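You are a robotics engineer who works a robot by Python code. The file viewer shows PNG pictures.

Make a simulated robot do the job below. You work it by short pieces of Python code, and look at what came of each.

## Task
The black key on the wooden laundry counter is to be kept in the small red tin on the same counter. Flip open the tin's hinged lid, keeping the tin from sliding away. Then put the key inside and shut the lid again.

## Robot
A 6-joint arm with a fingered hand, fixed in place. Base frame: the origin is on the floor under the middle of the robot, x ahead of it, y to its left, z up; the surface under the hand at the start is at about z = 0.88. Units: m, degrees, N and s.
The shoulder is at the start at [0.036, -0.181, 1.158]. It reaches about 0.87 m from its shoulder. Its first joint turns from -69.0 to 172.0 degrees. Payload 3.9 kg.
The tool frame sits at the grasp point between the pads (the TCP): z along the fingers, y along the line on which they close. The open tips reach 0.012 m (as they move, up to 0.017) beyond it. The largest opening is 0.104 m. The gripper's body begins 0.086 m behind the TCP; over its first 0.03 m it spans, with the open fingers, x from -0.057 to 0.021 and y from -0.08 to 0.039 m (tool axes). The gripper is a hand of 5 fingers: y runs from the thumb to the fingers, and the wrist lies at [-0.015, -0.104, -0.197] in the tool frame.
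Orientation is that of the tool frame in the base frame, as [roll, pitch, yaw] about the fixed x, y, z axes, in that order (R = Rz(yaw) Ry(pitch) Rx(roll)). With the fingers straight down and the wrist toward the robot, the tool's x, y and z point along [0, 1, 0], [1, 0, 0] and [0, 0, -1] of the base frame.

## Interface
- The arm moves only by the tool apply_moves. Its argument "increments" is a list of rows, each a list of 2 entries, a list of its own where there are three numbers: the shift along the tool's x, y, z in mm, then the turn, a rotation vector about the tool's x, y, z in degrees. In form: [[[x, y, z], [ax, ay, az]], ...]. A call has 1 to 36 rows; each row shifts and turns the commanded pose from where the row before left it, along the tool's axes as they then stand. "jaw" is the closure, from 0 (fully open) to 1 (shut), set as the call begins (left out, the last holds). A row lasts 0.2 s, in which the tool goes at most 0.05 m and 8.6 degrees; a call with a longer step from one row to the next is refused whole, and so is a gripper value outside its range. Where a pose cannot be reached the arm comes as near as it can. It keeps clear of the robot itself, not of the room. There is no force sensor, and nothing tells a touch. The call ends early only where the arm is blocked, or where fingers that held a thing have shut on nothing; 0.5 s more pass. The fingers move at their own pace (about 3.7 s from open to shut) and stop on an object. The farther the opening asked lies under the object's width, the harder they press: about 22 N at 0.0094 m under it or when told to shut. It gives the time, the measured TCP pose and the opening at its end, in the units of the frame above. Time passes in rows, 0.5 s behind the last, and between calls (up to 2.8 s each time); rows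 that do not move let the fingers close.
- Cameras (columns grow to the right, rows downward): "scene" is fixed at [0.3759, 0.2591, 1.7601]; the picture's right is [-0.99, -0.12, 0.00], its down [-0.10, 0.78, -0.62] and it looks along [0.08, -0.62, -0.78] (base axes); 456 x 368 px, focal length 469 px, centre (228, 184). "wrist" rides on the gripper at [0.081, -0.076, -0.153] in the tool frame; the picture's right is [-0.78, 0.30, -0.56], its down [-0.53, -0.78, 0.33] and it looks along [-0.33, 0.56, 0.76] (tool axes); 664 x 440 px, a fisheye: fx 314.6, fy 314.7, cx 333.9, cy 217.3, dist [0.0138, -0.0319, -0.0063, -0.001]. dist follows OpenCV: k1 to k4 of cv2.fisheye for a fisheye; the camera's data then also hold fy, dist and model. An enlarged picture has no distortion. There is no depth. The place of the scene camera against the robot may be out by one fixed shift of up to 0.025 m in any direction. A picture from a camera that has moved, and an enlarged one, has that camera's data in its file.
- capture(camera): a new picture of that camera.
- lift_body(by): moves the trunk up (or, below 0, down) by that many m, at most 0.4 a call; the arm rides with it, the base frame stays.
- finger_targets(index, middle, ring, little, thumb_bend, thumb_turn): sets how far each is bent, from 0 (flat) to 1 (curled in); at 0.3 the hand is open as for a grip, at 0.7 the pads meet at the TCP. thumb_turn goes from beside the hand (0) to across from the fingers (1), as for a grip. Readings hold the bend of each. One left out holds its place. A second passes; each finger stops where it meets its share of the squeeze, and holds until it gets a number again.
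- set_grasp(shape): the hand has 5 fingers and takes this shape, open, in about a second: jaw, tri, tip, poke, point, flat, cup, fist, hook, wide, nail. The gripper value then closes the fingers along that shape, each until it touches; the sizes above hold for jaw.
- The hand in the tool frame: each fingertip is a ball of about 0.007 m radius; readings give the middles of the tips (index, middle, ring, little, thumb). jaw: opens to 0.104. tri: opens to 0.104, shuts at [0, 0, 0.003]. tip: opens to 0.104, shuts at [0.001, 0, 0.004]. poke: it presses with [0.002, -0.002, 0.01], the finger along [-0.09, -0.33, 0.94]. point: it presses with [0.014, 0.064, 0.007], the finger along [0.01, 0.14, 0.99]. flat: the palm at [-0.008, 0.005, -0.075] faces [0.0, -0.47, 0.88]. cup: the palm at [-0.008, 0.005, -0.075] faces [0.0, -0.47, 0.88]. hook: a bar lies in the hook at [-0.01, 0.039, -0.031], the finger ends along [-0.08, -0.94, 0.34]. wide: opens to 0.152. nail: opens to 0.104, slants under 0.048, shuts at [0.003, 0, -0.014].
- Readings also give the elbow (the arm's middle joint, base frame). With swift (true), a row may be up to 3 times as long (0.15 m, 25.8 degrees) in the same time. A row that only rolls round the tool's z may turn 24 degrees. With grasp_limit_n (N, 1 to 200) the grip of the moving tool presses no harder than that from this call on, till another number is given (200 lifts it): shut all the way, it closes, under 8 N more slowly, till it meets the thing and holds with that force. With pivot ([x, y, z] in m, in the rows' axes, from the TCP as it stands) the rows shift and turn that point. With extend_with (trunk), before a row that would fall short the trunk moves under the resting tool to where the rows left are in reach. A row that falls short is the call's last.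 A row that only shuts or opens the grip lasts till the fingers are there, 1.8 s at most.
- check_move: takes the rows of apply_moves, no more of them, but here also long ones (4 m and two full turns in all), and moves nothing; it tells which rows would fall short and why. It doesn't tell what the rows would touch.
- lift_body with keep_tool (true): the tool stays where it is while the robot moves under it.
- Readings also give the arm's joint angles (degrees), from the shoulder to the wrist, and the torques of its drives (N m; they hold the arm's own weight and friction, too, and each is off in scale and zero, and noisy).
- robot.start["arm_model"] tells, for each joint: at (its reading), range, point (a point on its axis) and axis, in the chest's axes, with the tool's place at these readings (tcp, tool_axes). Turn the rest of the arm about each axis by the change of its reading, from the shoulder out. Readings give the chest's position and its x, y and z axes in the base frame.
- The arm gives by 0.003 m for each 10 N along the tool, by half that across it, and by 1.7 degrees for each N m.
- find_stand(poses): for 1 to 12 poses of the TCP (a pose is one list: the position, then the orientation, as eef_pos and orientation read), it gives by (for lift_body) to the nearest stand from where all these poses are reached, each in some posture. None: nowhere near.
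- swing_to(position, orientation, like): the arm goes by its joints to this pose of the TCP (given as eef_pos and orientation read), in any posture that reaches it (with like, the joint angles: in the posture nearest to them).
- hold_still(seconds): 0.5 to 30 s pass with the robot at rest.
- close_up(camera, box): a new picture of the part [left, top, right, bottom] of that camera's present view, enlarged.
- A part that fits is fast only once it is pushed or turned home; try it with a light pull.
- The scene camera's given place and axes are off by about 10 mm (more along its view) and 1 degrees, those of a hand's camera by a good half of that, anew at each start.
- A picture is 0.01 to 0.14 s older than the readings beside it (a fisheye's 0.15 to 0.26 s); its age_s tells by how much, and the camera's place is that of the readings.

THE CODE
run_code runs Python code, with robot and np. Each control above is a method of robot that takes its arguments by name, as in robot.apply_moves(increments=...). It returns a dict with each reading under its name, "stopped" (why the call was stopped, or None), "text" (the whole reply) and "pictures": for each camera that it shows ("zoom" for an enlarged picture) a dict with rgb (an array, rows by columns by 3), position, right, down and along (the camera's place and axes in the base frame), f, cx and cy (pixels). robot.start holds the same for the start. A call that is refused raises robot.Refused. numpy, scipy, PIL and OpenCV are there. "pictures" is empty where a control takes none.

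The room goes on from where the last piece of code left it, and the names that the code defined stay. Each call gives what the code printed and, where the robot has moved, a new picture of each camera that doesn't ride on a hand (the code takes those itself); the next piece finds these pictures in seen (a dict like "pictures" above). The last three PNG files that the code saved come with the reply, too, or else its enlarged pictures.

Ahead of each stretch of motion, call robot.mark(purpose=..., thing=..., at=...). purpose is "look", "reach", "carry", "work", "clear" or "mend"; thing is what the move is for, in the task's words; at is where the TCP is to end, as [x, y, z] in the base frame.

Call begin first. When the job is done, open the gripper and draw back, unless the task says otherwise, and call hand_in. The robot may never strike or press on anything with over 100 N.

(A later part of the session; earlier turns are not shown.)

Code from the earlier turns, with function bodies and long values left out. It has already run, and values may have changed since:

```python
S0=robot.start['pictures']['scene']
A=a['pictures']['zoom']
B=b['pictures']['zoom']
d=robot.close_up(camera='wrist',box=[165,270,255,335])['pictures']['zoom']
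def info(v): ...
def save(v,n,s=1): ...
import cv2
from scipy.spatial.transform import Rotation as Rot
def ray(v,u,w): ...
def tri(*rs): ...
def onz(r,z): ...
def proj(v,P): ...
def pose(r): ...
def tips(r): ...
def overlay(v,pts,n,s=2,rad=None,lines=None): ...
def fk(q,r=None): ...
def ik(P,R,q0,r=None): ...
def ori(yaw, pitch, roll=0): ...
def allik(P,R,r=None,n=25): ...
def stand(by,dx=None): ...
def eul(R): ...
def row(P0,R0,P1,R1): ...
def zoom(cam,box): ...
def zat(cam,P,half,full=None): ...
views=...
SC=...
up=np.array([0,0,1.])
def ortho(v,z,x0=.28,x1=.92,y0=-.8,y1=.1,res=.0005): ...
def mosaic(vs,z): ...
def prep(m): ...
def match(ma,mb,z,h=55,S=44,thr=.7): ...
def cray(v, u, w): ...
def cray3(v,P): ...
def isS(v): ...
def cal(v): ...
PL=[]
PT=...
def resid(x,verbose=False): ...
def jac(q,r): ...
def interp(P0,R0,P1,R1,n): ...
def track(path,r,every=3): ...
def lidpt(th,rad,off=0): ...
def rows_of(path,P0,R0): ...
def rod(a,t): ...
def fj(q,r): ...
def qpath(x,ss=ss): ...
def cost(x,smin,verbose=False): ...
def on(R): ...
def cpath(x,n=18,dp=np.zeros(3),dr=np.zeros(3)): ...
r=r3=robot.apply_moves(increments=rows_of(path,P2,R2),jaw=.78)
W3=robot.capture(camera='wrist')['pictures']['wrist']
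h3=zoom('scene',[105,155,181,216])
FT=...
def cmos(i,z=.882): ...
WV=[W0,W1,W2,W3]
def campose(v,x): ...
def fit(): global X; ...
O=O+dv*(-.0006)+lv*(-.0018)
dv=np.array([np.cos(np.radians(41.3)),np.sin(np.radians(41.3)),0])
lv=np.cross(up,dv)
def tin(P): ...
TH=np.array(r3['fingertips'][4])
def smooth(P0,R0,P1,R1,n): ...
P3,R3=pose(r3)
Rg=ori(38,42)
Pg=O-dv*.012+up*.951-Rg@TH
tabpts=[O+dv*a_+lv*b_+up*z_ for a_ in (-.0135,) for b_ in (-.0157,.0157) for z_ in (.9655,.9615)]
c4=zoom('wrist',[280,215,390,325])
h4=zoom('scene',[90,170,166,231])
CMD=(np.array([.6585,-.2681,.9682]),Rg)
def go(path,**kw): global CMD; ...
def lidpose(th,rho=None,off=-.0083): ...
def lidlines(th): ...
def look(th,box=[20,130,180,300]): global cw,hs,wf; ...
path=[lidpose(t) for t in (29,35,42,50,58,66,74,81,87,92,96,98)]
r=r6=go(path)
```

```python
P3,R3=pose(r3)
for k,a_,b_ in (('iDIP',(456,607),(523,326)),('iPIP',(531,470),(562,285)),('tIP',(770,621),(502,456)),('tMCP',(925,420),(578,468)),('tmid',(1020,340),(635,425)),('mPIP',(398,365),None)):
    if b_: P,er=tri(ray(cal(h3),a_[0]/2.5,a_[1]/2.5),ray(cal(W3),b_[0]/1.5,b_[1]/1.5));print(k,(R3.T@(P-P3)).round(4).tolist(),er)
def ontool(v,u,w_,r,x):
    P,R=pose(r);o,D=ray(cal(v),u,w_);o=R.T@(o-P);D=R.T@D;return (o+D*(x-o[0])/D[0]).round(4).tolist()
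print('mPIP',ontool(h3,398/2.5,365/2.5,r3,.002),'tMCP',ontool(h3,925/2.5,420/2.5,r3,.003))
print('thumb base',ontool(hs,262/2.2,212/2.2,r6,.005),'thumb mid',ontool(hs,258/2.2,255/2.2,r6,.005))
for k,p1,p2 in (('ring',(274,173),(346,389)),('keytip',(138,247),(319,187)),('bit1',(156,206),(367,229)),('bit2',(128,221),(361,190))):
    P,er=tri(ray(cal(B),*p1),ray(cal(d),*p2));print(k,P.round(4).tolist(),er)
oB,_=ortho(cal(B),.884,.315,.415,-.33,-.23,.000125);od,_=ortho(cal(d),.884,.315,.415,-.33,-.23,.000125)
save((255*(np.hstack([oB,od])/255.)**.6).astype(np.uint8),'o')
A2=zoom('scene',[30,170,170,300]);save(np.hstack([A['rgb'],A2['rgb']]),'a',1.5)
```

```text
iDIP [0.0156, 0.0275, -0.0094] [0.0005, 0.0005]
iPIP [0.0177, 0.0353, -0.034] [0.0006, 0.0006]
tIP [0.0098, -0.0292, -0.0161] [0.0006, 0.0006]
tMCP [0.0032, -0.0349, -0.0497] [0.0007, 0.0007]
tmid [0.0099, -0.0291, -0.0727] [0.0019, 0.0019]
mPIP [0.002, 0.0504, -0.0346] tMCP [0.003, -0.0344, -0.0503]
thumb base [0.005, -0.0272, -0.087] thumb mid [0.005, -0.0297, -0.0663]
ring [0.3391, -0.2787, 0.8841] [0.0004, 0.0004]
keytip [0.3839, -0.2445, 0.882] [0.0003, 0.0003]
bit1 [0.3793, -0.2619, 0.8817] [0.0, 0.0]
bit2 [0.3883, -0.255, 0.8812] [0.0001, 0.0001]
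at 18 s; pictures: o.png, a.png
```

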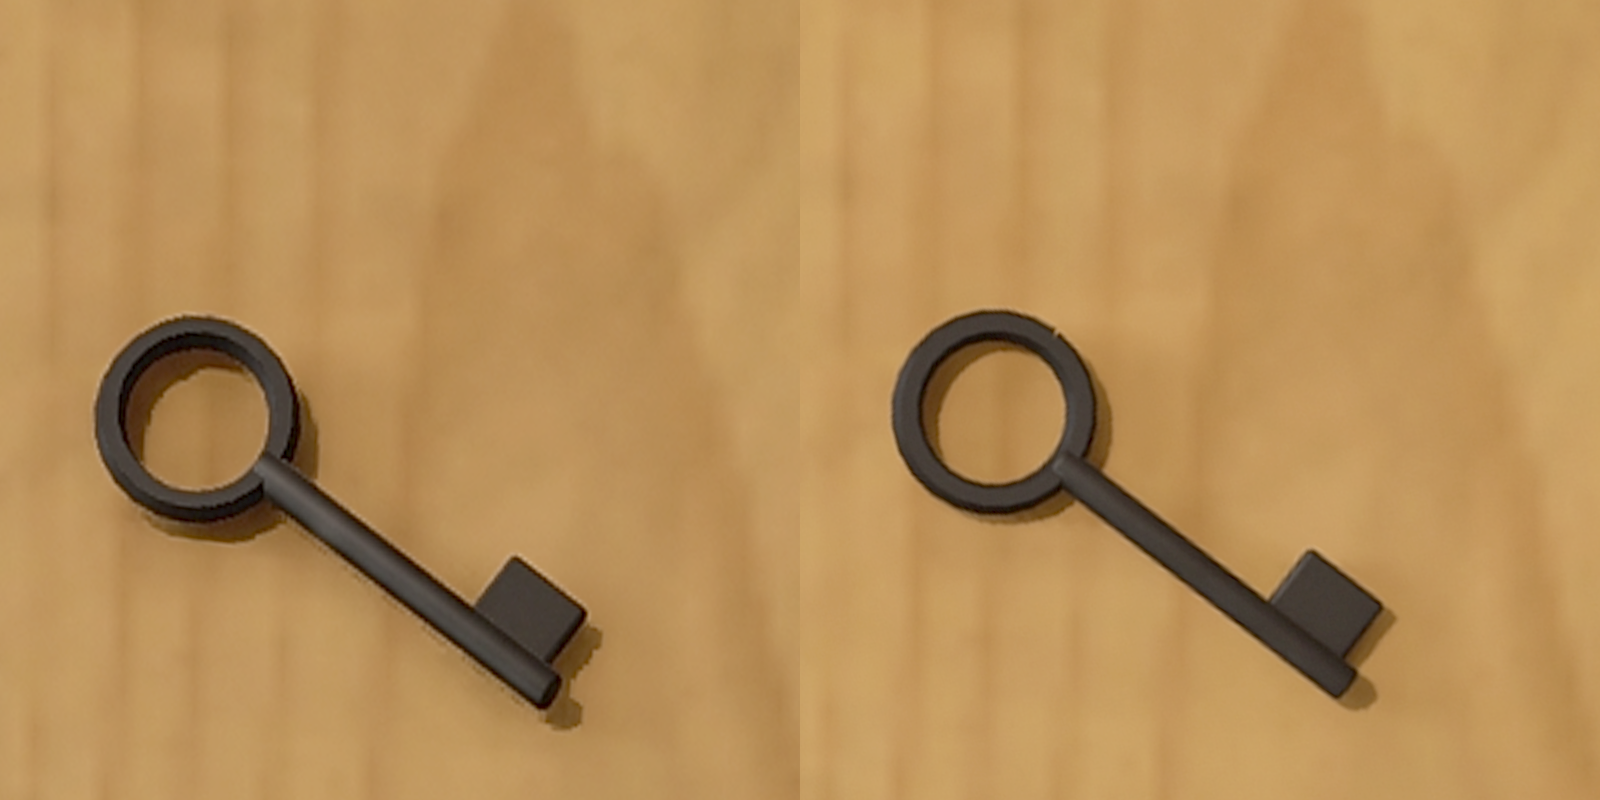

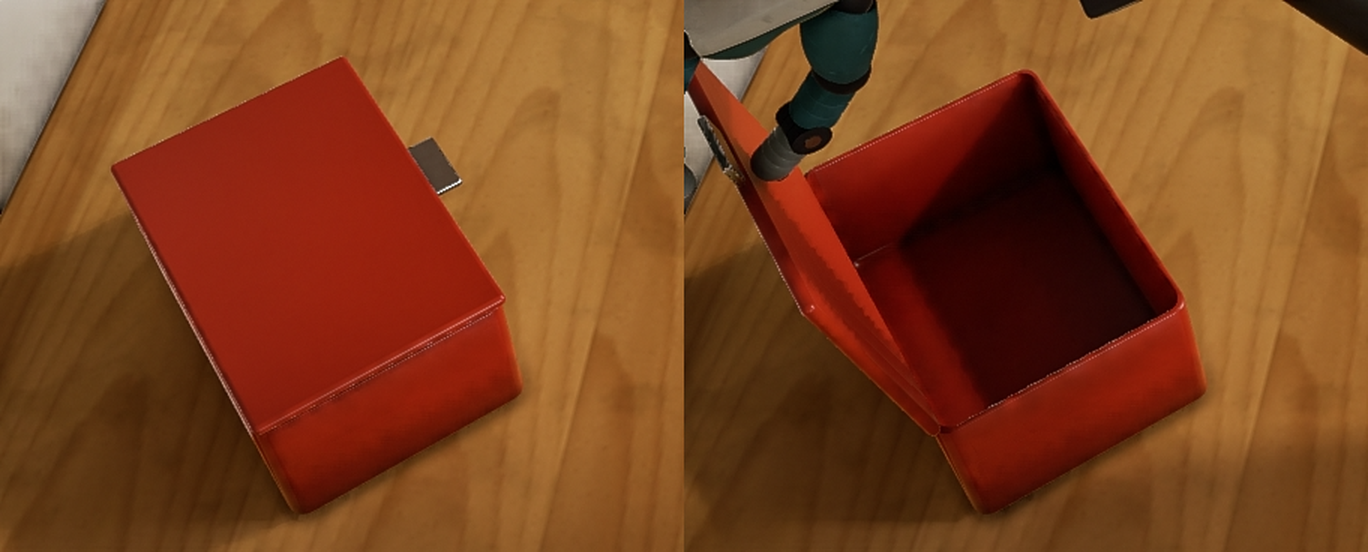

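```python
from scipy.interpolate import CubicSpline,PchipInterpolator
from scipy.spatial.transform import RotationSpline,Slerp
def flow(keys,ns):
    # keys: list of (P,R); ns rows per leg; smooth through the keys, at rest at both ends
    t=np.r_[0,np.cumsum(ns)];Rm=keys[len(keys)//2][1]
    Y=np.array([np.r_[P,Rot.from_matrix(Rm.T@R).as_rotvec()] for P,R in keys])
    f=PchipInterpolator(np.r_[-1,t,t[-1]+1],np.vstack([Y[0],Y,Y[-1]]))
    return [(y[:3],Rm@Rot.from_rotvec(y[3:]).as_matrix()) for y in f(np.arange(1,t[-1]+1))]
def chk(path):
    rw=rows_of(path,*CMD);print('rows',len(rw),'max step',max(np.linalg.norm(a) for a,b in rw),max(np.linalg.norm(b) for a,b in rw));print(robot.check_move(increments=rw)['text'])
KR=np.array([.3393,-.2785,.8825])
Rk=ori(108,89);Pk_h=KR+up*.085
Pn,Rn=CMD
keys=[CMD,(Pn+up*.035-dv*.001,Rn),(Pn+up*.045-dv*.07,ori(38,66)),(np.array([.46,-.29,1.06]),ori(78,80)),(Pk_h,Rk)]
pathK=flow(keys,[3,3,8,7]);chk(pathK);track(pathK,r6,2)
for P,R in pathK[:7]: print(tin(P+np.array(r6['fingertips'])[[1,4]]@R.T))
print(tin(lidpt(98,.135,.002)))
for y_ in (100,108,115):
    print(y_,ik(KR+up*.008,ori(y_,89),[15,62,0,123,107,-99,-63],r6))
```

```text
rows 21 max step 39.404693317979365 6.566069114475119
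every row is in reach
fingertips at the last pose, as now bent (base frame): [[0.327, -0.26, 0.962], [0.344, -0.255, 0.962], [0.358, -0.25, 0.966], [0.373, -0.243, 0.978], [0.344, -0.294, 0.962]]
   1 [ 78.   7.   0.  58.  40. -77. -31.] 0.0 det -1.23 [ 0.361 -0.22   1.089]
   3 [ 79.   8.   0.  59.  40. -80. -30.] 0.0 det -1.26 [ 0.361 -0.226  1.094]
   5 [ 75.  13.   0.  71.  46. -89. -27.] 0.0 det -1.31 [ 0.35  -0.258  1.073]
   7 [ 70.  20.   0.  82.  56. -98. -25.] 0.0 det -1.21 [ 0.331 -0.296  1.05 ]
   9 [  64.   30.    0.   92.   74. -105.  -25.] 0.0 det -1.02 [ 0.296 -0.349  1.033]
   11 [  57.   41.    0.   99.   92. -108.  -28.] 0.0 det -0.86 [ 0.251 -0.399  1.026]
   13 [  50.   50.    0.  105.  106. -108.  -33.] 0.0 det -0.73 [ 0.209 -0.434  1.027]
   15 [  42.   56.    0.  112.  114. -107.  -40.] 0.0 det -0.60 [ 0.172 -0.457  1.03 ]
   17 [  34.   62.    0.  119.  118. -105.  -49.] 0.0 det -0.47 [ 0.137 -0.474  1.036]
   19 [  28.   65.    0.  124.  119. -104.  -56.] 0.0 det -0.39 [ 0.118 -0.482  1.042]
   20 [  27.   66.    0.  125.  119. -103.  -57.] 0.0 det -0.38 [ 0.115 -0.483  1.042]
[[0.1602, -0.0138, 1.0932], [0.1281, -0.0001, 1.0791]]
[[0.1599, -0.0138, 1.1089], [0.1277, -0.0001, 1.0948]]
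[[0.1593, -0.0138, 1.1203], [0.1272, -0.0001, 1.1062]]
[[0.1465, -0.0149, 1.125], [0.1142, -0.0014, 1.1112]]
[[0.1189, -0.0159, 1.1284], [0.0862, -0.0028, 1.1152]]
[[0.0909, -0.0133, 1.1295], [0.0577, -0.0006, 1.1169]]
[[0.0647, -0.0051, 1.1274], [0.0308, 0.0063, 1.1156]]
[[0.1408, -0.0, 1.0949]]
100 (array([ 10.787,  68.328,   0.   , 125.933, 109.161, -88.804, -60.522]), np.float64(4.470299569863526e-12))
108 (array([  15.788,   60.518,    0.   ,  123.936,  107.884, -100.855,  -63.87 ]), np.float64(3.7068675969522124e-13))
115 (array([  19.28 ,   54.952,    0.   ,  122.383,  107.246, -109.938,  -66.856]), np.float64(1.853715397724806e-13))
at 18 s; pictures: scene
```

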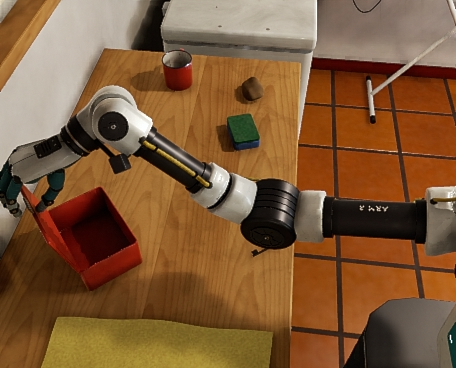

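```python
path=flow(keys[:3],[3,3])
robot.mark(purpose='clear',thing="the tin's hinged lid",at=list(path[-1][0]))
r=go(path)
robot.mark(purpose='reach',thing="the black key",at=list(KR+up*.009))
r=r7=robot.set_grasp(shape='tri');print(r['text'])
look(98,[10,85,190,300])
```

```text
stopped None pos [0.7154, -0.2196, 1.1276] err mm [-0.4 -0.3  0.9] deg [-0.2 -0.3  0.1] w 0.024
[74.9, 13.0, 0.0, 72.1, 44.9, -89.2, -25.9] [19.78, 0.35, -0.32, 5.47, 0.17, 0.84, -0.09] [0.3473, -0.2556, 1.0726]
time_s: 20.5
eef_pos: [0.7136, -0.2179, 1.1285]
orientation: [155.8, 0.2, 127.8]
grip_width: 0.1037
shape: tri
bend: [0.3, 0.31, 0.94, 0.94, 0.3, 0.97]
fingertips: [[0.0086, 0.0585, 0.0032], [-0.0093, 0.0576, 0.0033], [-0.0249, -0.0071, -0.0531], [-0.0359, -0.0091, -0.0587], [0.0006, -0.0584, 0.0014]]
joint angles: [74.9, 13.0, 0.0, 72.3, 44.9, -89.3, -25.8]
joint torques: [19.13, 1.51, -0.74, 5.62, 0.09, 0.92, -0.07]
elbow: [0.3473, -0.2556, 1.0726]
trunk travel left (down, up): [-0.266, 0.192]
chest position: [-0.0003, -0.0028, 1.1602]
chest axes: [[0.995, 0.0002, -0.0999], [0.0, 1.0, 0.0026], [0.0999, -0.0026, 0.995]]
at 20 s; pictures: scene, f1.png, w.png
```

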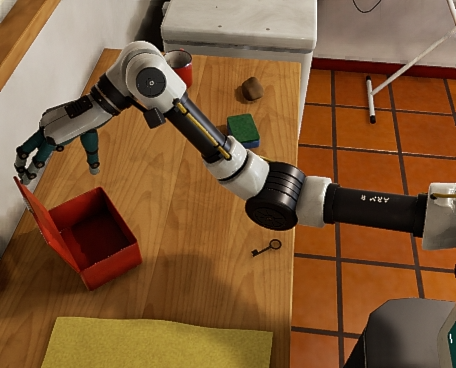

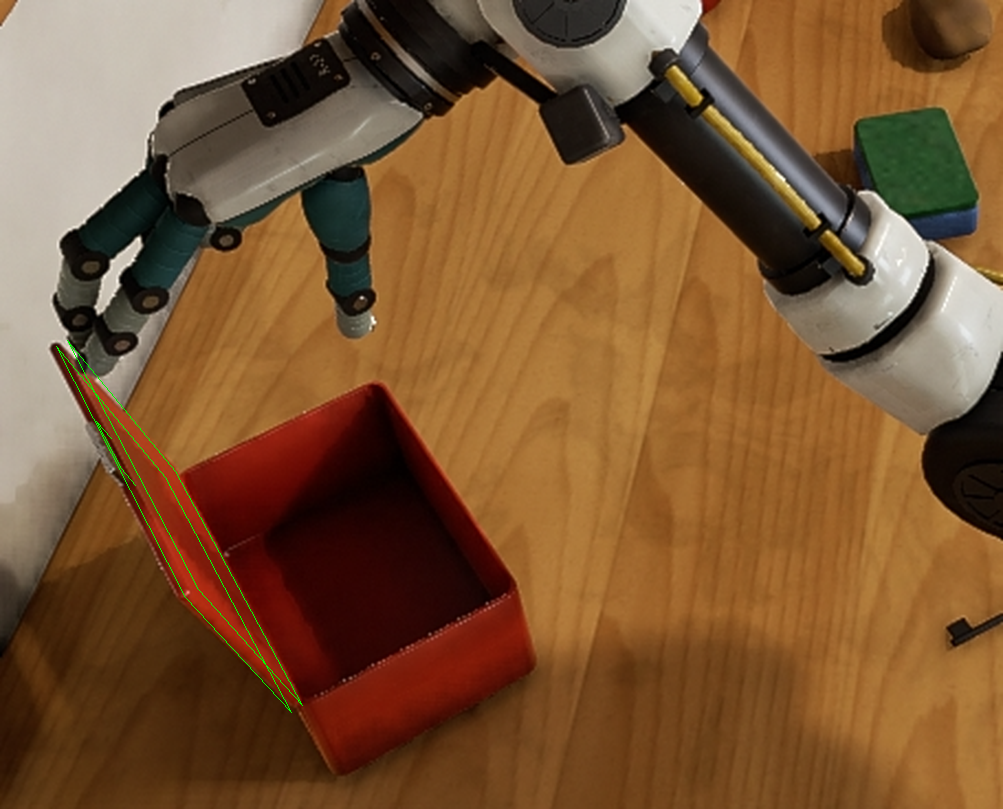

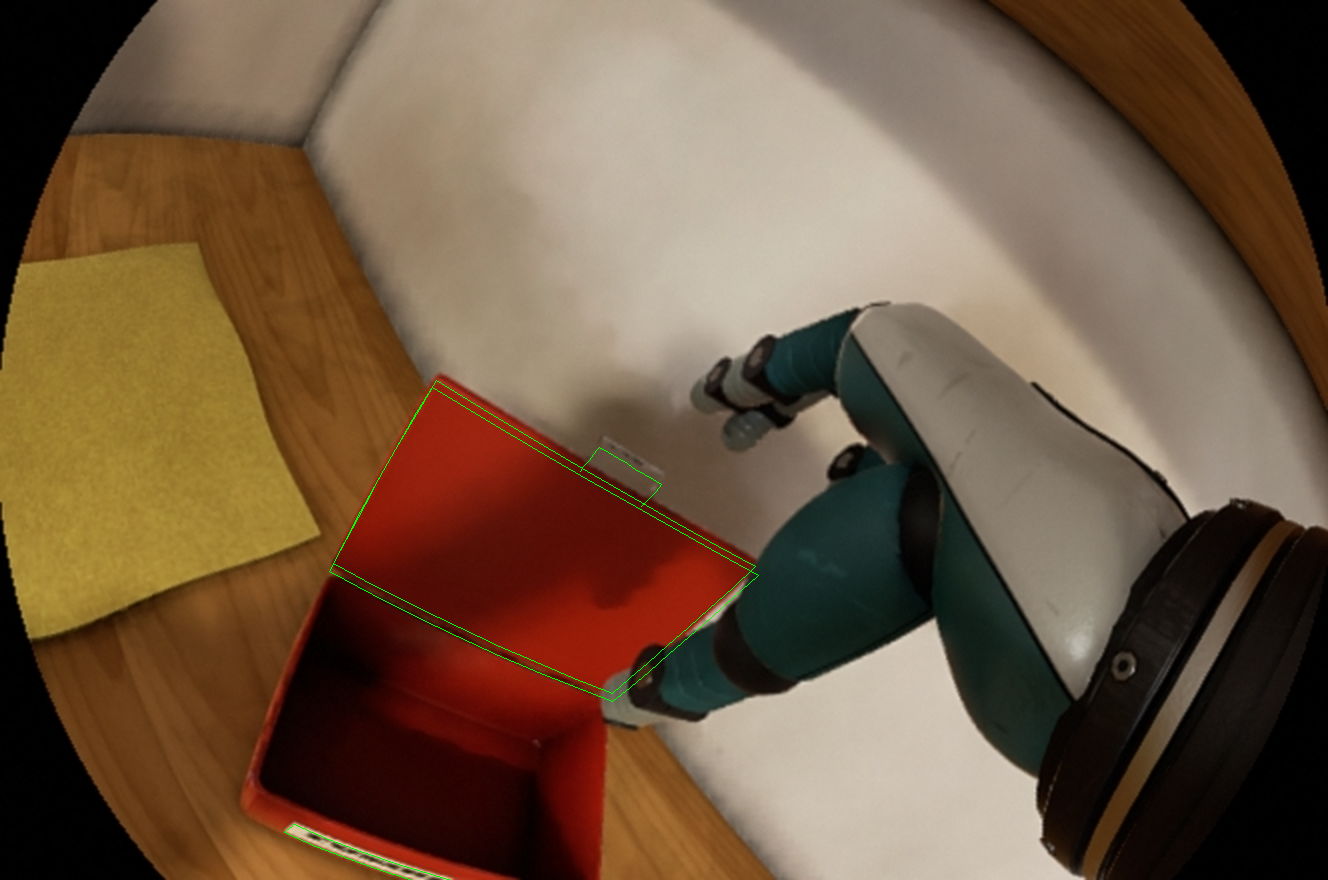

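```python
W7=wf;c7=zoom('wrist',[110,170,390,440]);h7=zoom('scene',[10,170,150,295]);hh7=zoom('scene',[5,95,115,185])
Rk=ori(108,89);Pk_h=KR+up*.032
path=flow([CMD,(np.array([.47,-.29,1.06]),ori(78,80)),(KR+up*.075,Rk),(Pk_h,Rk)],[8,7,3]);chk(path)
r=r8=go(path,jaw=.62);print(r['fingertips'],r['bend'])
W8=robot.capture(camera='wrist')['pictures']['wrist'];save(W8,'w',1.5)
c8=zoom('wrist',[270,215,400,345]);overlay(cal(c8),list(tips(r))+[KR+up*.0015],'c',1.6)
h8=zat('scene',KR+[0,-.01,.02],38);overlay(cal(h8),list(tips(r))+[KR+up*.0015],'f1',2.2)
```

```text
rows 18 max step 44.39804923168783 6.992105827228069
every row is in reach
fingertips at the last pose, as now bent (base frame): [[0.312, -0.223, 0.911], [0.33, -0.218, 0.91], [0.365, -0.276, 0.966], [0.376, -0.274, 0.972], [0.357, -0.332, 0.91]]
stopped None pos [0.3398, -0.2756, 0.9139] err mm [ 0.5  2.9 -0.6] deg [-0.2 -0.2  0.4] w 0.0403
[19.2, 61.9, 0.0, 125.3, 111.1, -101.2, -60.1] [7.81, 10.12, -0.61, 1.31, -0.02, 0.31, -0.1] [0.1019, -0.4742, 1.0143]
[[0.0087, 0.0277, 0.004], [-0.0089, 0.0272, 0.0039], [-0.0249, -0.0073, -0.0559], [-0.0355, -0.0081, -0.0619], [-0.0005, -0.028, 0.0025]] [0.55, 0.55, 0.95, 0.96, 0.54, 1.0]
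at 25 s; pictures: scene, w.png, c.png, f1.png
```

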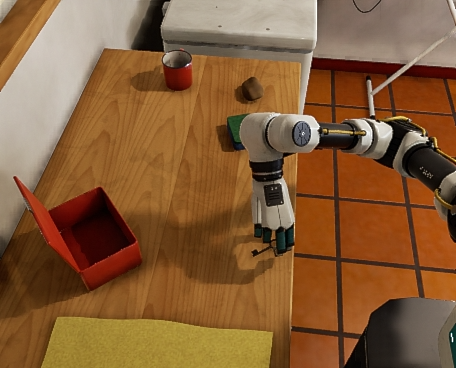

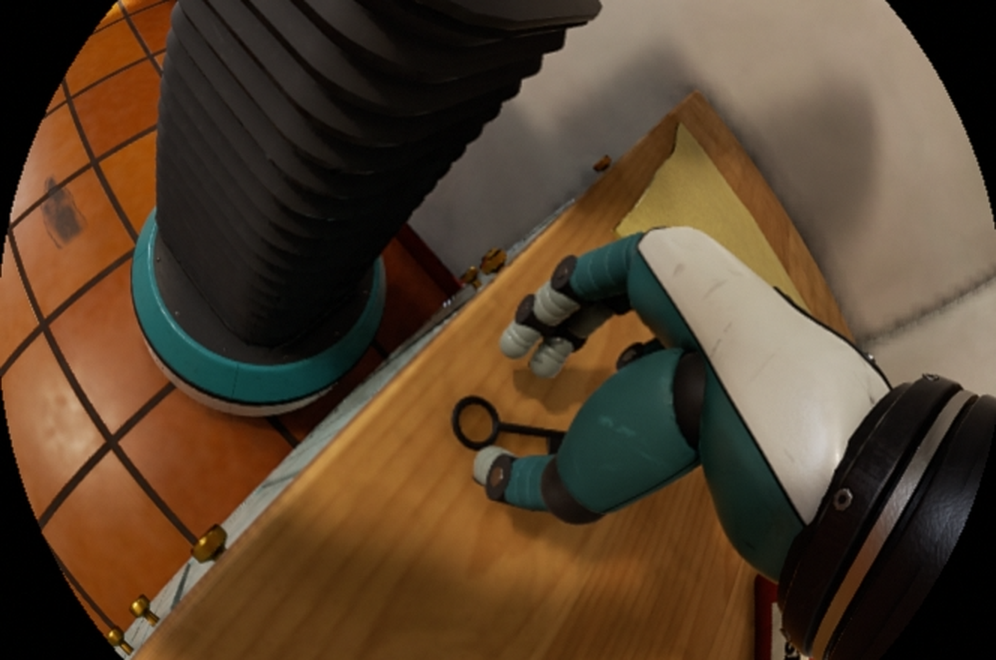

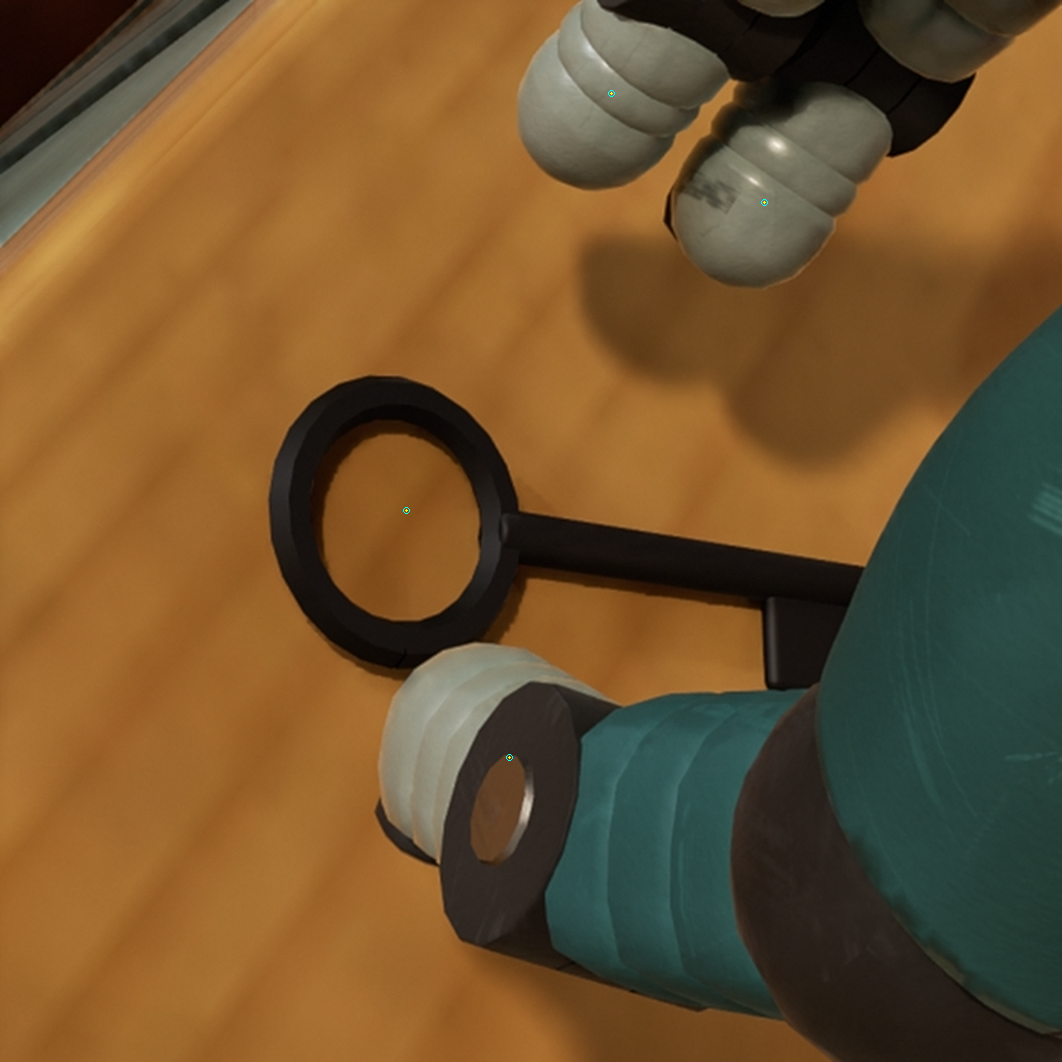

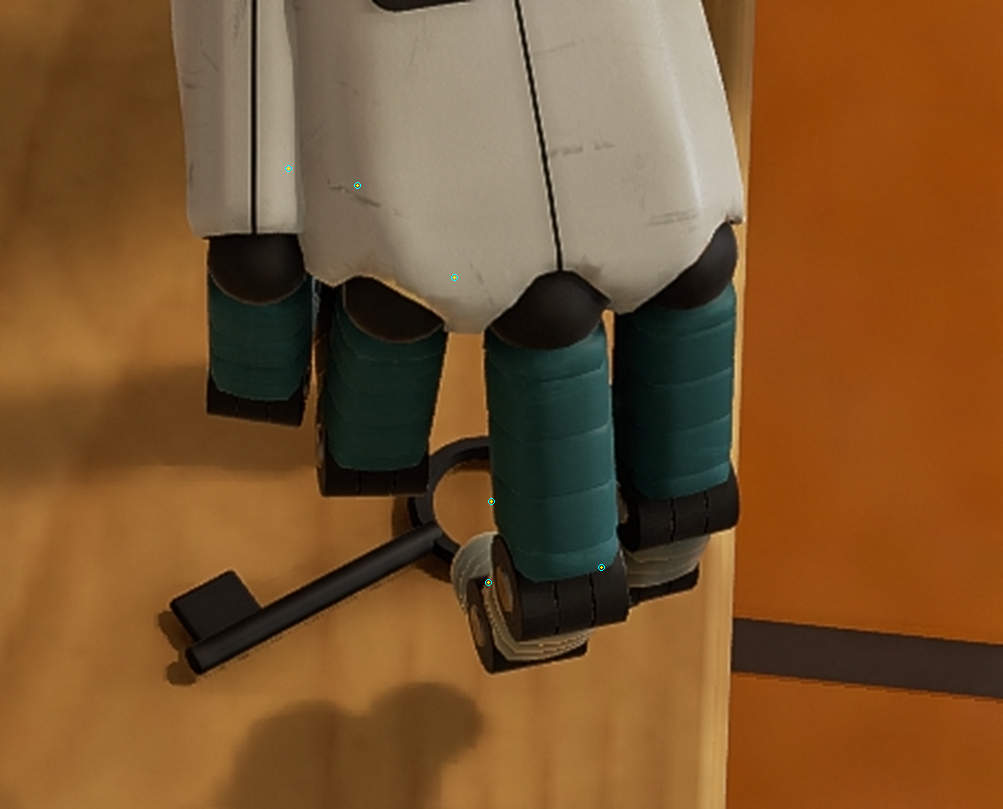

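```python
WV.append(W8)
views[8]={'r':r8,'w':[zat('wrist',[x,y,.88],70,W8) for x,y in ((.35,-.33),(.35,-.2),(.36,-.39))]+[c8]}
mS=mosaic([cal(v) for v in SC],.88)
M=match(mS,cmos(8,.88),.88,h=40,S=20,thr=.6);print(len(M),[(np.round((q-p)*1000,1)[:2]) for p,q in M])
if M: PL.append((S0,np.array([cray3(cal(S0),p) for p,_ in M]),W8,np.array([cray3(cal(W8),p) for _,p in M])))
PT['ring']=[(B,274,176),(d,345.8,387.3),(c8,395/1.6,521/1.6)]
PT['bit1']=[(B,156,205.5),(d,336,235),(c8,772/1.6,686/1.6)]
FT+=[(c8,597/1.6,110/1.6,tips(r8)[0]),(c8,752/1.6,211/1.6,tips(r8)[1])]*2
fit()
P8,R8=pose(r8);KR2,_=tri(*[ray(cal(v),u,w_) for v,u,w_ in PT['ring']]);print(KR2.round(4).tolist(),(R8.T@(KR2-P8)).round(4).tolist())
save(np.zeros((8,8,3),np.uint8),'n')
```

```text
3 [array([0. , 0.7]), array([-0. ,  0.7]), array([-0.3,  0.5])]
[ 1.868 20.841 29.777] [0.85  0.033 0.108] [-4.482  4.576 -2.248] [ 0.329 -0.287  0.197] 0.879530126492695
[[-0.23  -0.178 -0.005  0.063 -0.112 -0.034]
 [ 0.455  1.009  0.15  -0.069  0.048  0.008]
 [ 0.228  0.227  0.2   -0.459  0.535 -0.011]
 [-1.186 -0.528 -0.378  0.16  -0.258  0.06 ]
 [ 0.166 -0.151 -0.018  0.038  0.026 -0.016]]
plane [-0.009  0.034] [0.165 0.332]
plane [-0.002  0.021] [0.074 0.349]
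plane [-0.011 -0.057] [0.144 0.314]
plane [0.022 0.308] [0.138 0.358]
plane [-0.259  0.262] [0.106 0.237]
plane [ 0.251 -2.205] [0.101 0.05 ]
L1 [0.6207, -0.2224, 0.933] [0.0002, 0.0003, 0.0001, 0.0003]
L2 [0.7, -0.3118, 0.9329] [0.0003, 0.0002, 0.0003]
L3 [0.7003, -0.312, 0.8978] [0.0007, 0.0003, 0.0003, 0.0001]
L4 [0.6204, -0.2225, 0.8982] [0.0001, 0.0002, 0.0001, 0.0003]
tabO- [0.6602, -0.2873, 0.9658] [0.0004, 0.0002, 0.0003, 0.0001, 0.0004]
tabO+ [0.6393, -0.2639, 0.9649] [0.0003, 0.0002, 0.0004, 0.0003, 0.0003]
tabI- [0.6694, -0.2789, 0.9661] [0.0002, 0.0003, 0.0001, 0.0001, 0.0005]
tabI+ [0.6491, -0.2558, 0.9655] [0.0003, 0.0001, 0.0001, 0.0, 0.0004]
cloth [0.737, -0.0671, 0.885] [0.0003, 0.0003, 0.0007, 0.0002]
ring [0.3397, -0.2784, 0.8833] [0.0002, 0.0003, 0.0003]
bit1 [0.3779, -0.2588, 0.8828] [0.003, 0.0047, 0.0019]
tip [ 0.32   0.571 -0.666]
tip [-0.718 -0.002  0.156]
tip [ 1.055 -0.343  0.731]
tip [-0.062 -0.829  0.727]
tip [-0.133 -0.326  0.043]
tip [-0.42  -0.6   -0.016]
tip [-0.237 -0.255 -0.035]
tip [ 0.582 -0.212  0.359]
tip [0.985 0.294 0.093]
tip [-0.152  0.864  0.526]
tip [-0.065  1.407  1.412]
tip [ 0.148 -0.602 -0.479]
tip [-0.307 -0.129 -0.227]
tip [ 0.148 -0.602 -0.479]
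tip [-0.307 -0.129 -0.227]
[0.3397, -0.2784, 0.8832] [0.001, -0.0033, 0.0307]
at 25 s; pictures: n.png
```

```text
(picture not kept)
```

```python
del PT['bit1']
import io,contextlib
with contextlib.redirect_stdout(io.StringIO()) as so: fit()
print('\n'.join(so.getvalue().split('\n')[:12]))
KR2,_=tri(*[ray(cal(v),u,w_) for v,u,w_ in PT['ring']]);print(KR2.round(4).tolist(),(R8.T@(KR2-P8)).round(4).tolist())
Pk=np.r_[CMD[0][:2]+(KR2-P8)[:2],.8899];Rk=ori(108,89.7)
path=smooth(*CMD,Pk,Rk,5)
robot.mark(purpose='reach',thing="the black key",at=list(Pk))
r=r9=go(path);print(r['fingertips'],tips(r)[[0,1,4]].round(4).tolist())
c9=zoom('wrist',[290,210,400,330]);save(c9,'c',1.6)
h9=zat('scene',KR+[0.01,0,.0],38);save(h9,'f1',2)
```

```text
[ 0.298 20.783 29.706] [0.841 0.149 0.114] [-4.68   4.34  -2.749] [ 0.272 -0.266  0.249] 0.8797950573912905
[[-0.221 -0.189 -0.071  0.066 -0.136 -0.033]
 [ 0.482  0.967  0.171 -0.059  0.054 -0.002]
 [ 0.221  0.233  0.244 -0.427  0.548 -0.016]
 [-1.194 -0.597 -0.318  0.188 -0.242  0.058]
 [ 0.149 -0.111 -0.049  0.019  0.03  -0.   ]]
plane [ 0.027 -0.05 ] [0.157 0.268]
plane [0.006 0.005] [0.067 0.339]
plane [-0.02  -0.034] [0.141 0.293]
plane [0.04  0.284] [0.144 0.351]
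plane [-0.218  0.244] [0.104 0.234]
plane [-0.028 -1.414] [0.09  0.068]
[0.3395, -0.2783, 0.8828] [0.0012, -0.0031, 0.031]
stopped None pos [0.337, -0.2791, 0.8916] err mm [-2.   2.1  1.7] deg [ 0.1 -0.3 -0.1] w 0.0411
[16.4, 59.8, 0.0, 124.9, 107.1, -101.7, -62.4] [4.75, 8.85, -0.29, 1.38, -0.36, 0.13, -0.19] [0.095, -0.4657, 0.9991]
[[0.0087, 0.0277, 0.004], [-0.0089, 0.0272, 0.0039], [-0.0249, -0.0073, -0.0559], [-0.0355, -0.0081, -0.0619], [-0.0005, -0.028, 0.0025]] [[0.3201, -0.2555, 0.8877], [0.337, -0.2505, 0.8878], [0.3462, -0.3055, 0.889]]
at 26 s; pictures: scene, c.png, f1.png
```

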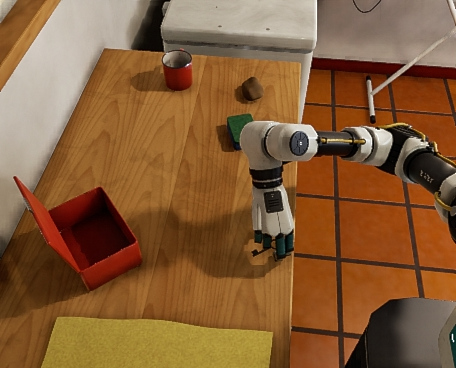

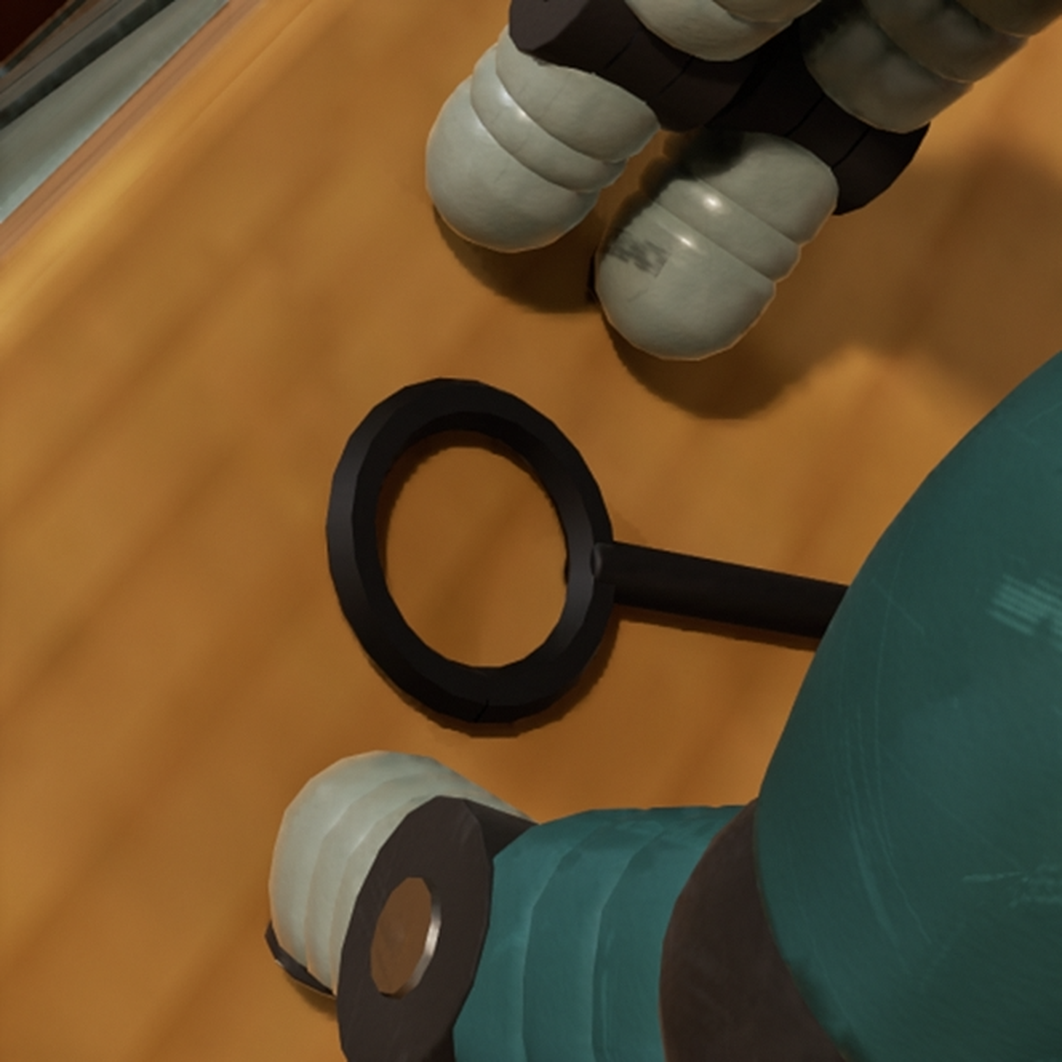

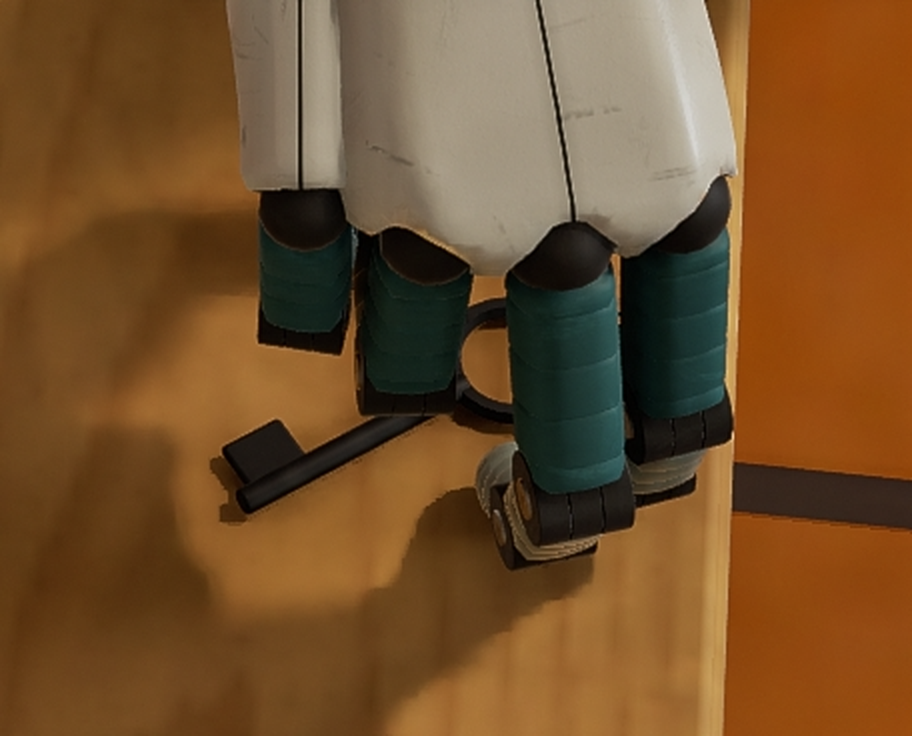

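```python
P9,R9=pose(r9)
def ringfit(v,r,u0,Ro=None):
    # inner opening of the ring -> centre ray and apparent size
    g=v['rgb'][...,0].astype(float);m=(g>50).astype(np.uint8)
    n,lab=cv2.connectedComponents(m);mm=(lab==lab[int(u0[1]),int(u0[0])]).astype(np.uint8)
    ct=max(cv2.findContours(mm,cv2.RETR_EXTERNAL,cv2.CHAIN_APPROX_NONE)[0],key=len)[:,0,:]+.5
    cv=cal(v);pts=np.array([onz(ray(cv,*u),.8828) for u in ct]);el=cv2.fitEllipse((pts[:,:2]*1000).astype(np.float32))
    return el,cv['position']
e8=ringfit(c8,r8,(395/1.6,521/1.6));e9=ringfit(c9,r9,(470/1.6,550/1.6));print(e8,e9)
k=e8[0][1][1]/e9[0][1][1];o=e9[1];C=o+(np.r_[np.array(e9[0][0])/1000,.8828]-o)*k
print(k,(R9.T@(C-P9)).round(4).tolist(),(R9.T@(np.r_[np.array(e9[0][0])/1000,.8828]-P9)).round(4).tolist())
# hand shift seen by the scene camera
ga=cv2.cvtColor(h8['rgb'],cv2.COLOR_RGB2GRAY);gb=cv2.cvtColor(h9['rgb'],cv2.COLOR_RGB2GRAY)
R_=cv2.matchTemplate(gb,ga[215:295,215:300],cv2.TM_CCOEFF_NORMED);j,i=np.unravel_index(R_.argmax(),R_.shape);print(R_.max())
pt=np.array([-.007,.06,-.03]);u8=proj(cal(h8),P8+R8@pt);u9=proj(cal(h9),P9+R9@pt);print('pred',u9-u8,'seen',(i-215,j-215),'px per mm',2812/1000)
```

```text
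(((340.3426818847656, -278.1734924316406), (16.242919921875, 17.256214141845703), 178.928466796875), array([ 0.284, -0.383,  1.062])) (((340.5233459472656, -277.3373107910156), (16.42325210571289, 17.801738739013672), 136.97703552246094), array([ 0.283, -0.384,  1.044]))
0.9693555441316294 [-0.0012, -0.002, 0.0039] [-0.0039, 0.0006, 0.0088]
0.84919745
pred [ 38.436 -19.791] seen (np.int64(32), np.int64(-20)) px per mm 2.812
at 26 s; pictures: none, as the robot has not moved
```

```python
Pk2=CMD[0]+Rk@np.array([-.0025,0,.0004])
robot.mark(purpose='reach',thing="the black key",at=list(Pk2))
r=r10=go([(Pk2,Rk),(Pk2,Rk)],jaw=1.0,grasp_limit_n=6);print(r['text'])
c10=zoom('wrist',[290,210,400,330]);save(c10,'c',1.6)
h10=zat('scene',KR+[0.01,0,.0],38);save(h10,'f1',2)
```

```text
stopped None pos [0.3395, -0.2779, 0.8922] err mm [-1.8  2.5  2.7] deg [0.1 0.1 0. ] w 0.0329
[17.0, 58.9, 0.0, 124.6, 106.7, -102.7, -62.0] [5.04, 9.17, -0.59, 1.33, -0.64, 0.31, -0.36] [0.1019, -0.466, 0.9967]
time_s: 26.9
eef_pos: [0.3395, -0.2779, 0.8922]
orientation: [179.8, -0.1, -162.0]
grip_width: 0.0329
shape: tri
bend: [0.56, 0.61, 0.95, 0.96, 0.56, 1.0]
fingertips: [[0.0088, 0.0247, 0.0052], [-0.0088, 0.0187, 0.0037], [-0.0249, -0.0073, -0.0559], [-0.0355, -0.0081, -0.0619], [0.0005, -0.0253, 0.0027]]
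joint angles: [17.0, 58.9, 0.0, 124.6, 106.7, -102.7, -62.0]
joint torques: [5.04, 9.17, -0.59, 1.33, -0.64, 0.31, -0.36]
elbow: [0.1019, -0.466, 0.9967]
joints allow a turn about the tool's z of: [20.0, -10.0]
trunk travel left (down, up): [-0.266, 0.192]
chest position: [-0.0031, -0.0038, 1.1601]
chest axes: [[0.9953, 0.0003, -0.0972], [0.0, 1.0, 0.0029], [0.0972, -0.0029, 0.9953]]
at 27 s; pictures: scene, c.png, f1.png
```

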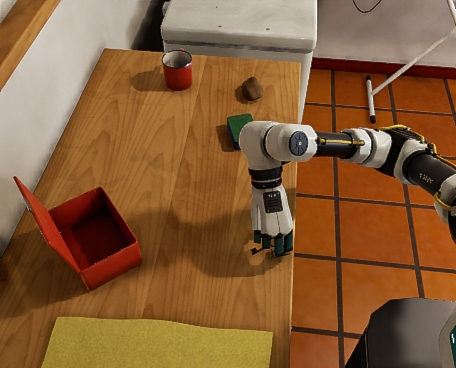

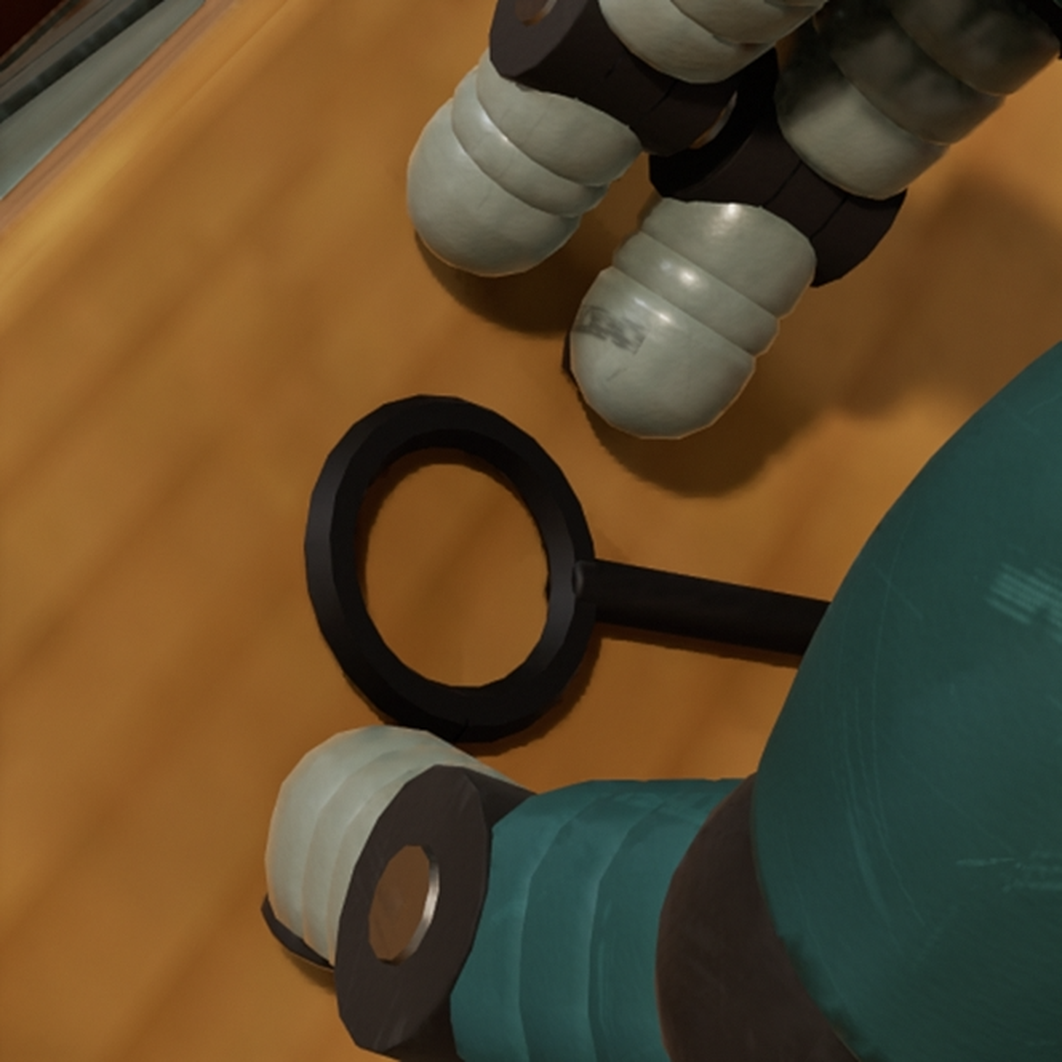

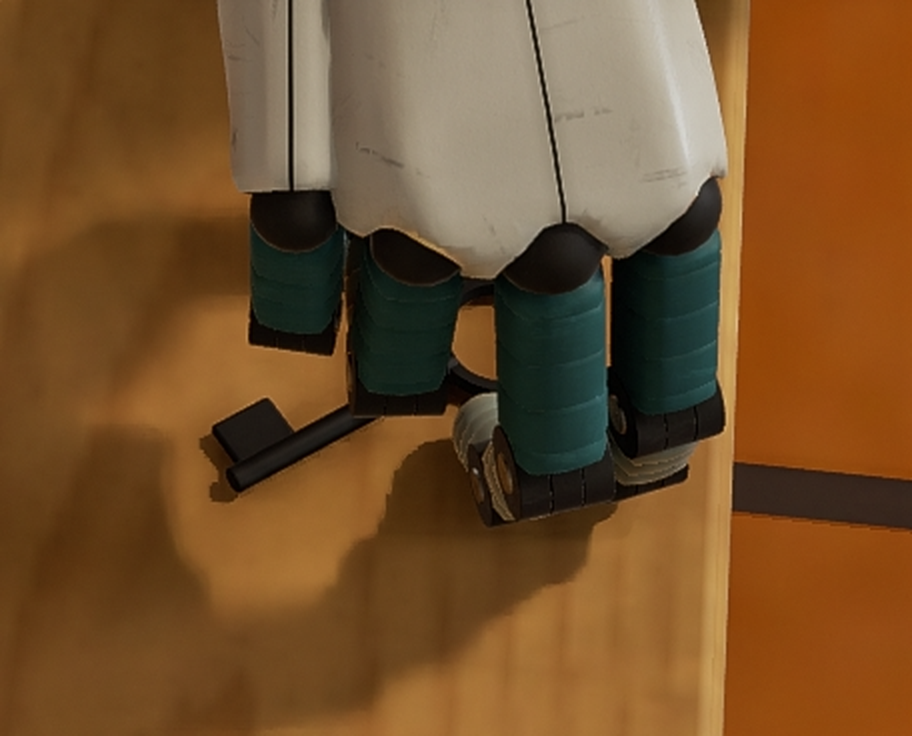

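```python
Pk3=CMD[0]+up*.0008
r=r11=go([(Pk3,Rk)]*4);print(r['fingertips'],r['bend'])
c11=zoom('wrist',[290,210,400,330]);save(c11,'c',1.6)
h11=zat('scene',KR+[0.01,0,.0],38);save(h11,'f1',2)
```

```text
stopped None pos [0.3405, -0.2792, 0.8913] err mm [-0.8  1.2  1. ] deg [ 0.4 -0.1  0.1] w 0.0241
[17.2, 58.7, 0.0, 124.8, 106.3, -103.0, -61.9] [6.2, 8.99, -0.42, 1.82, 0.2, 0.57, -0.15] [0.1003, -0.4642, 0.9943]
[[0.0082, 0.0169, 0.0042], [-0.0091, 0.0132, 0.0039], [-0.0256, -0.0067, -0.0624], [-0.0363, -0.0073, -0.0683], [0.001, -0.024, 0.0032]] [0.62, 0.66, 0.99, 1.0, 0.58, 1.0]
at 28 s; pictures: scene, c.png, f1.png
```

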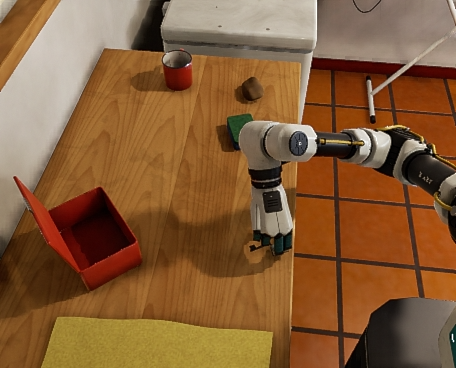

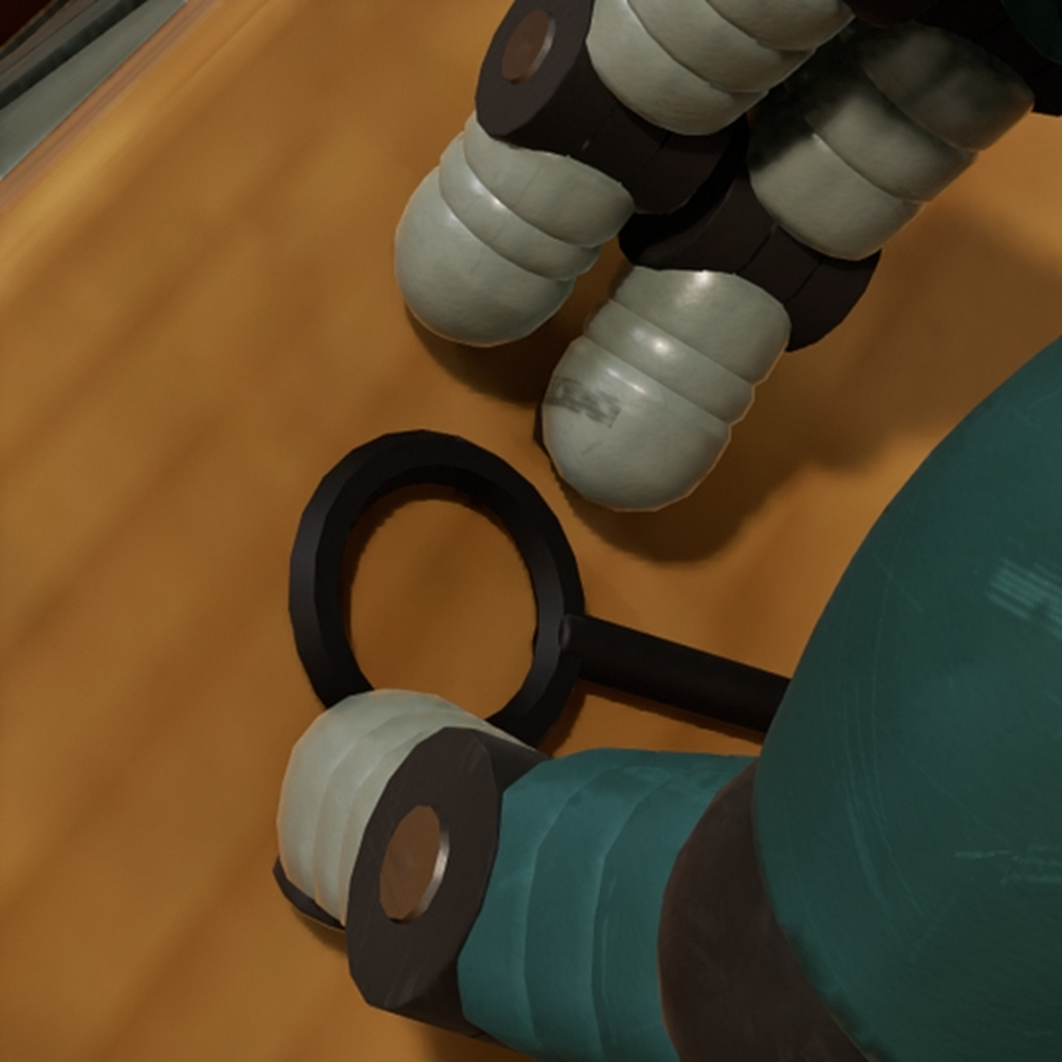

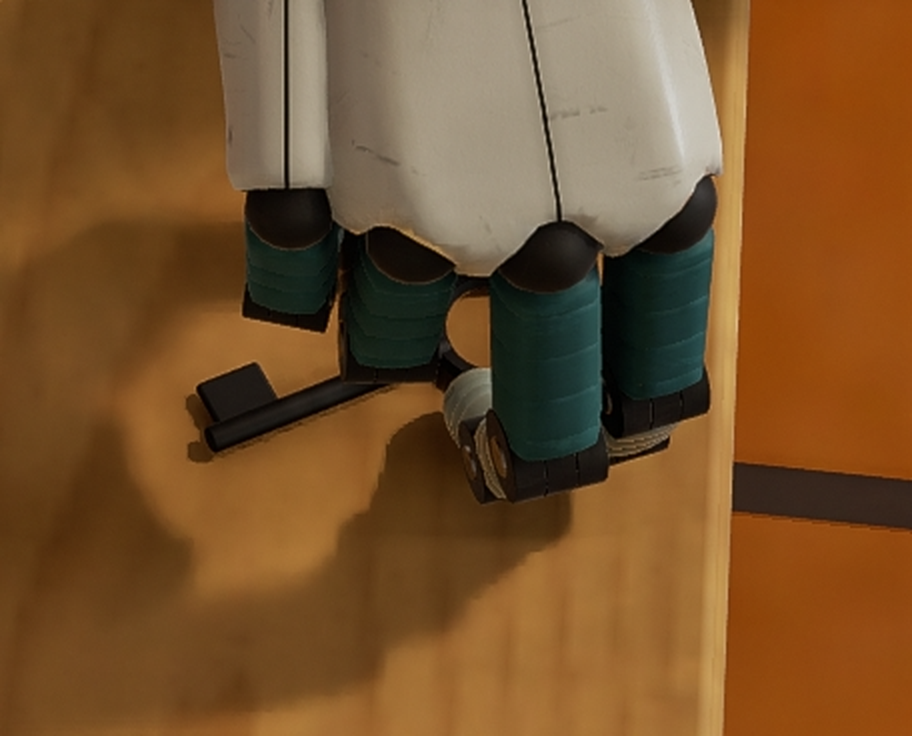

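```python
rr=robot.capture(camera='wrist');print(rr['text'])
c12=zoom('wrist',[290,210,400,330]);save(c12,'c',1.6)
h12=zat('scene',KR+[0.01,0,.0],38);save(h12,'f1',2)
```

```text
taken
at 28 s; pictures: c.png, f1.png
```

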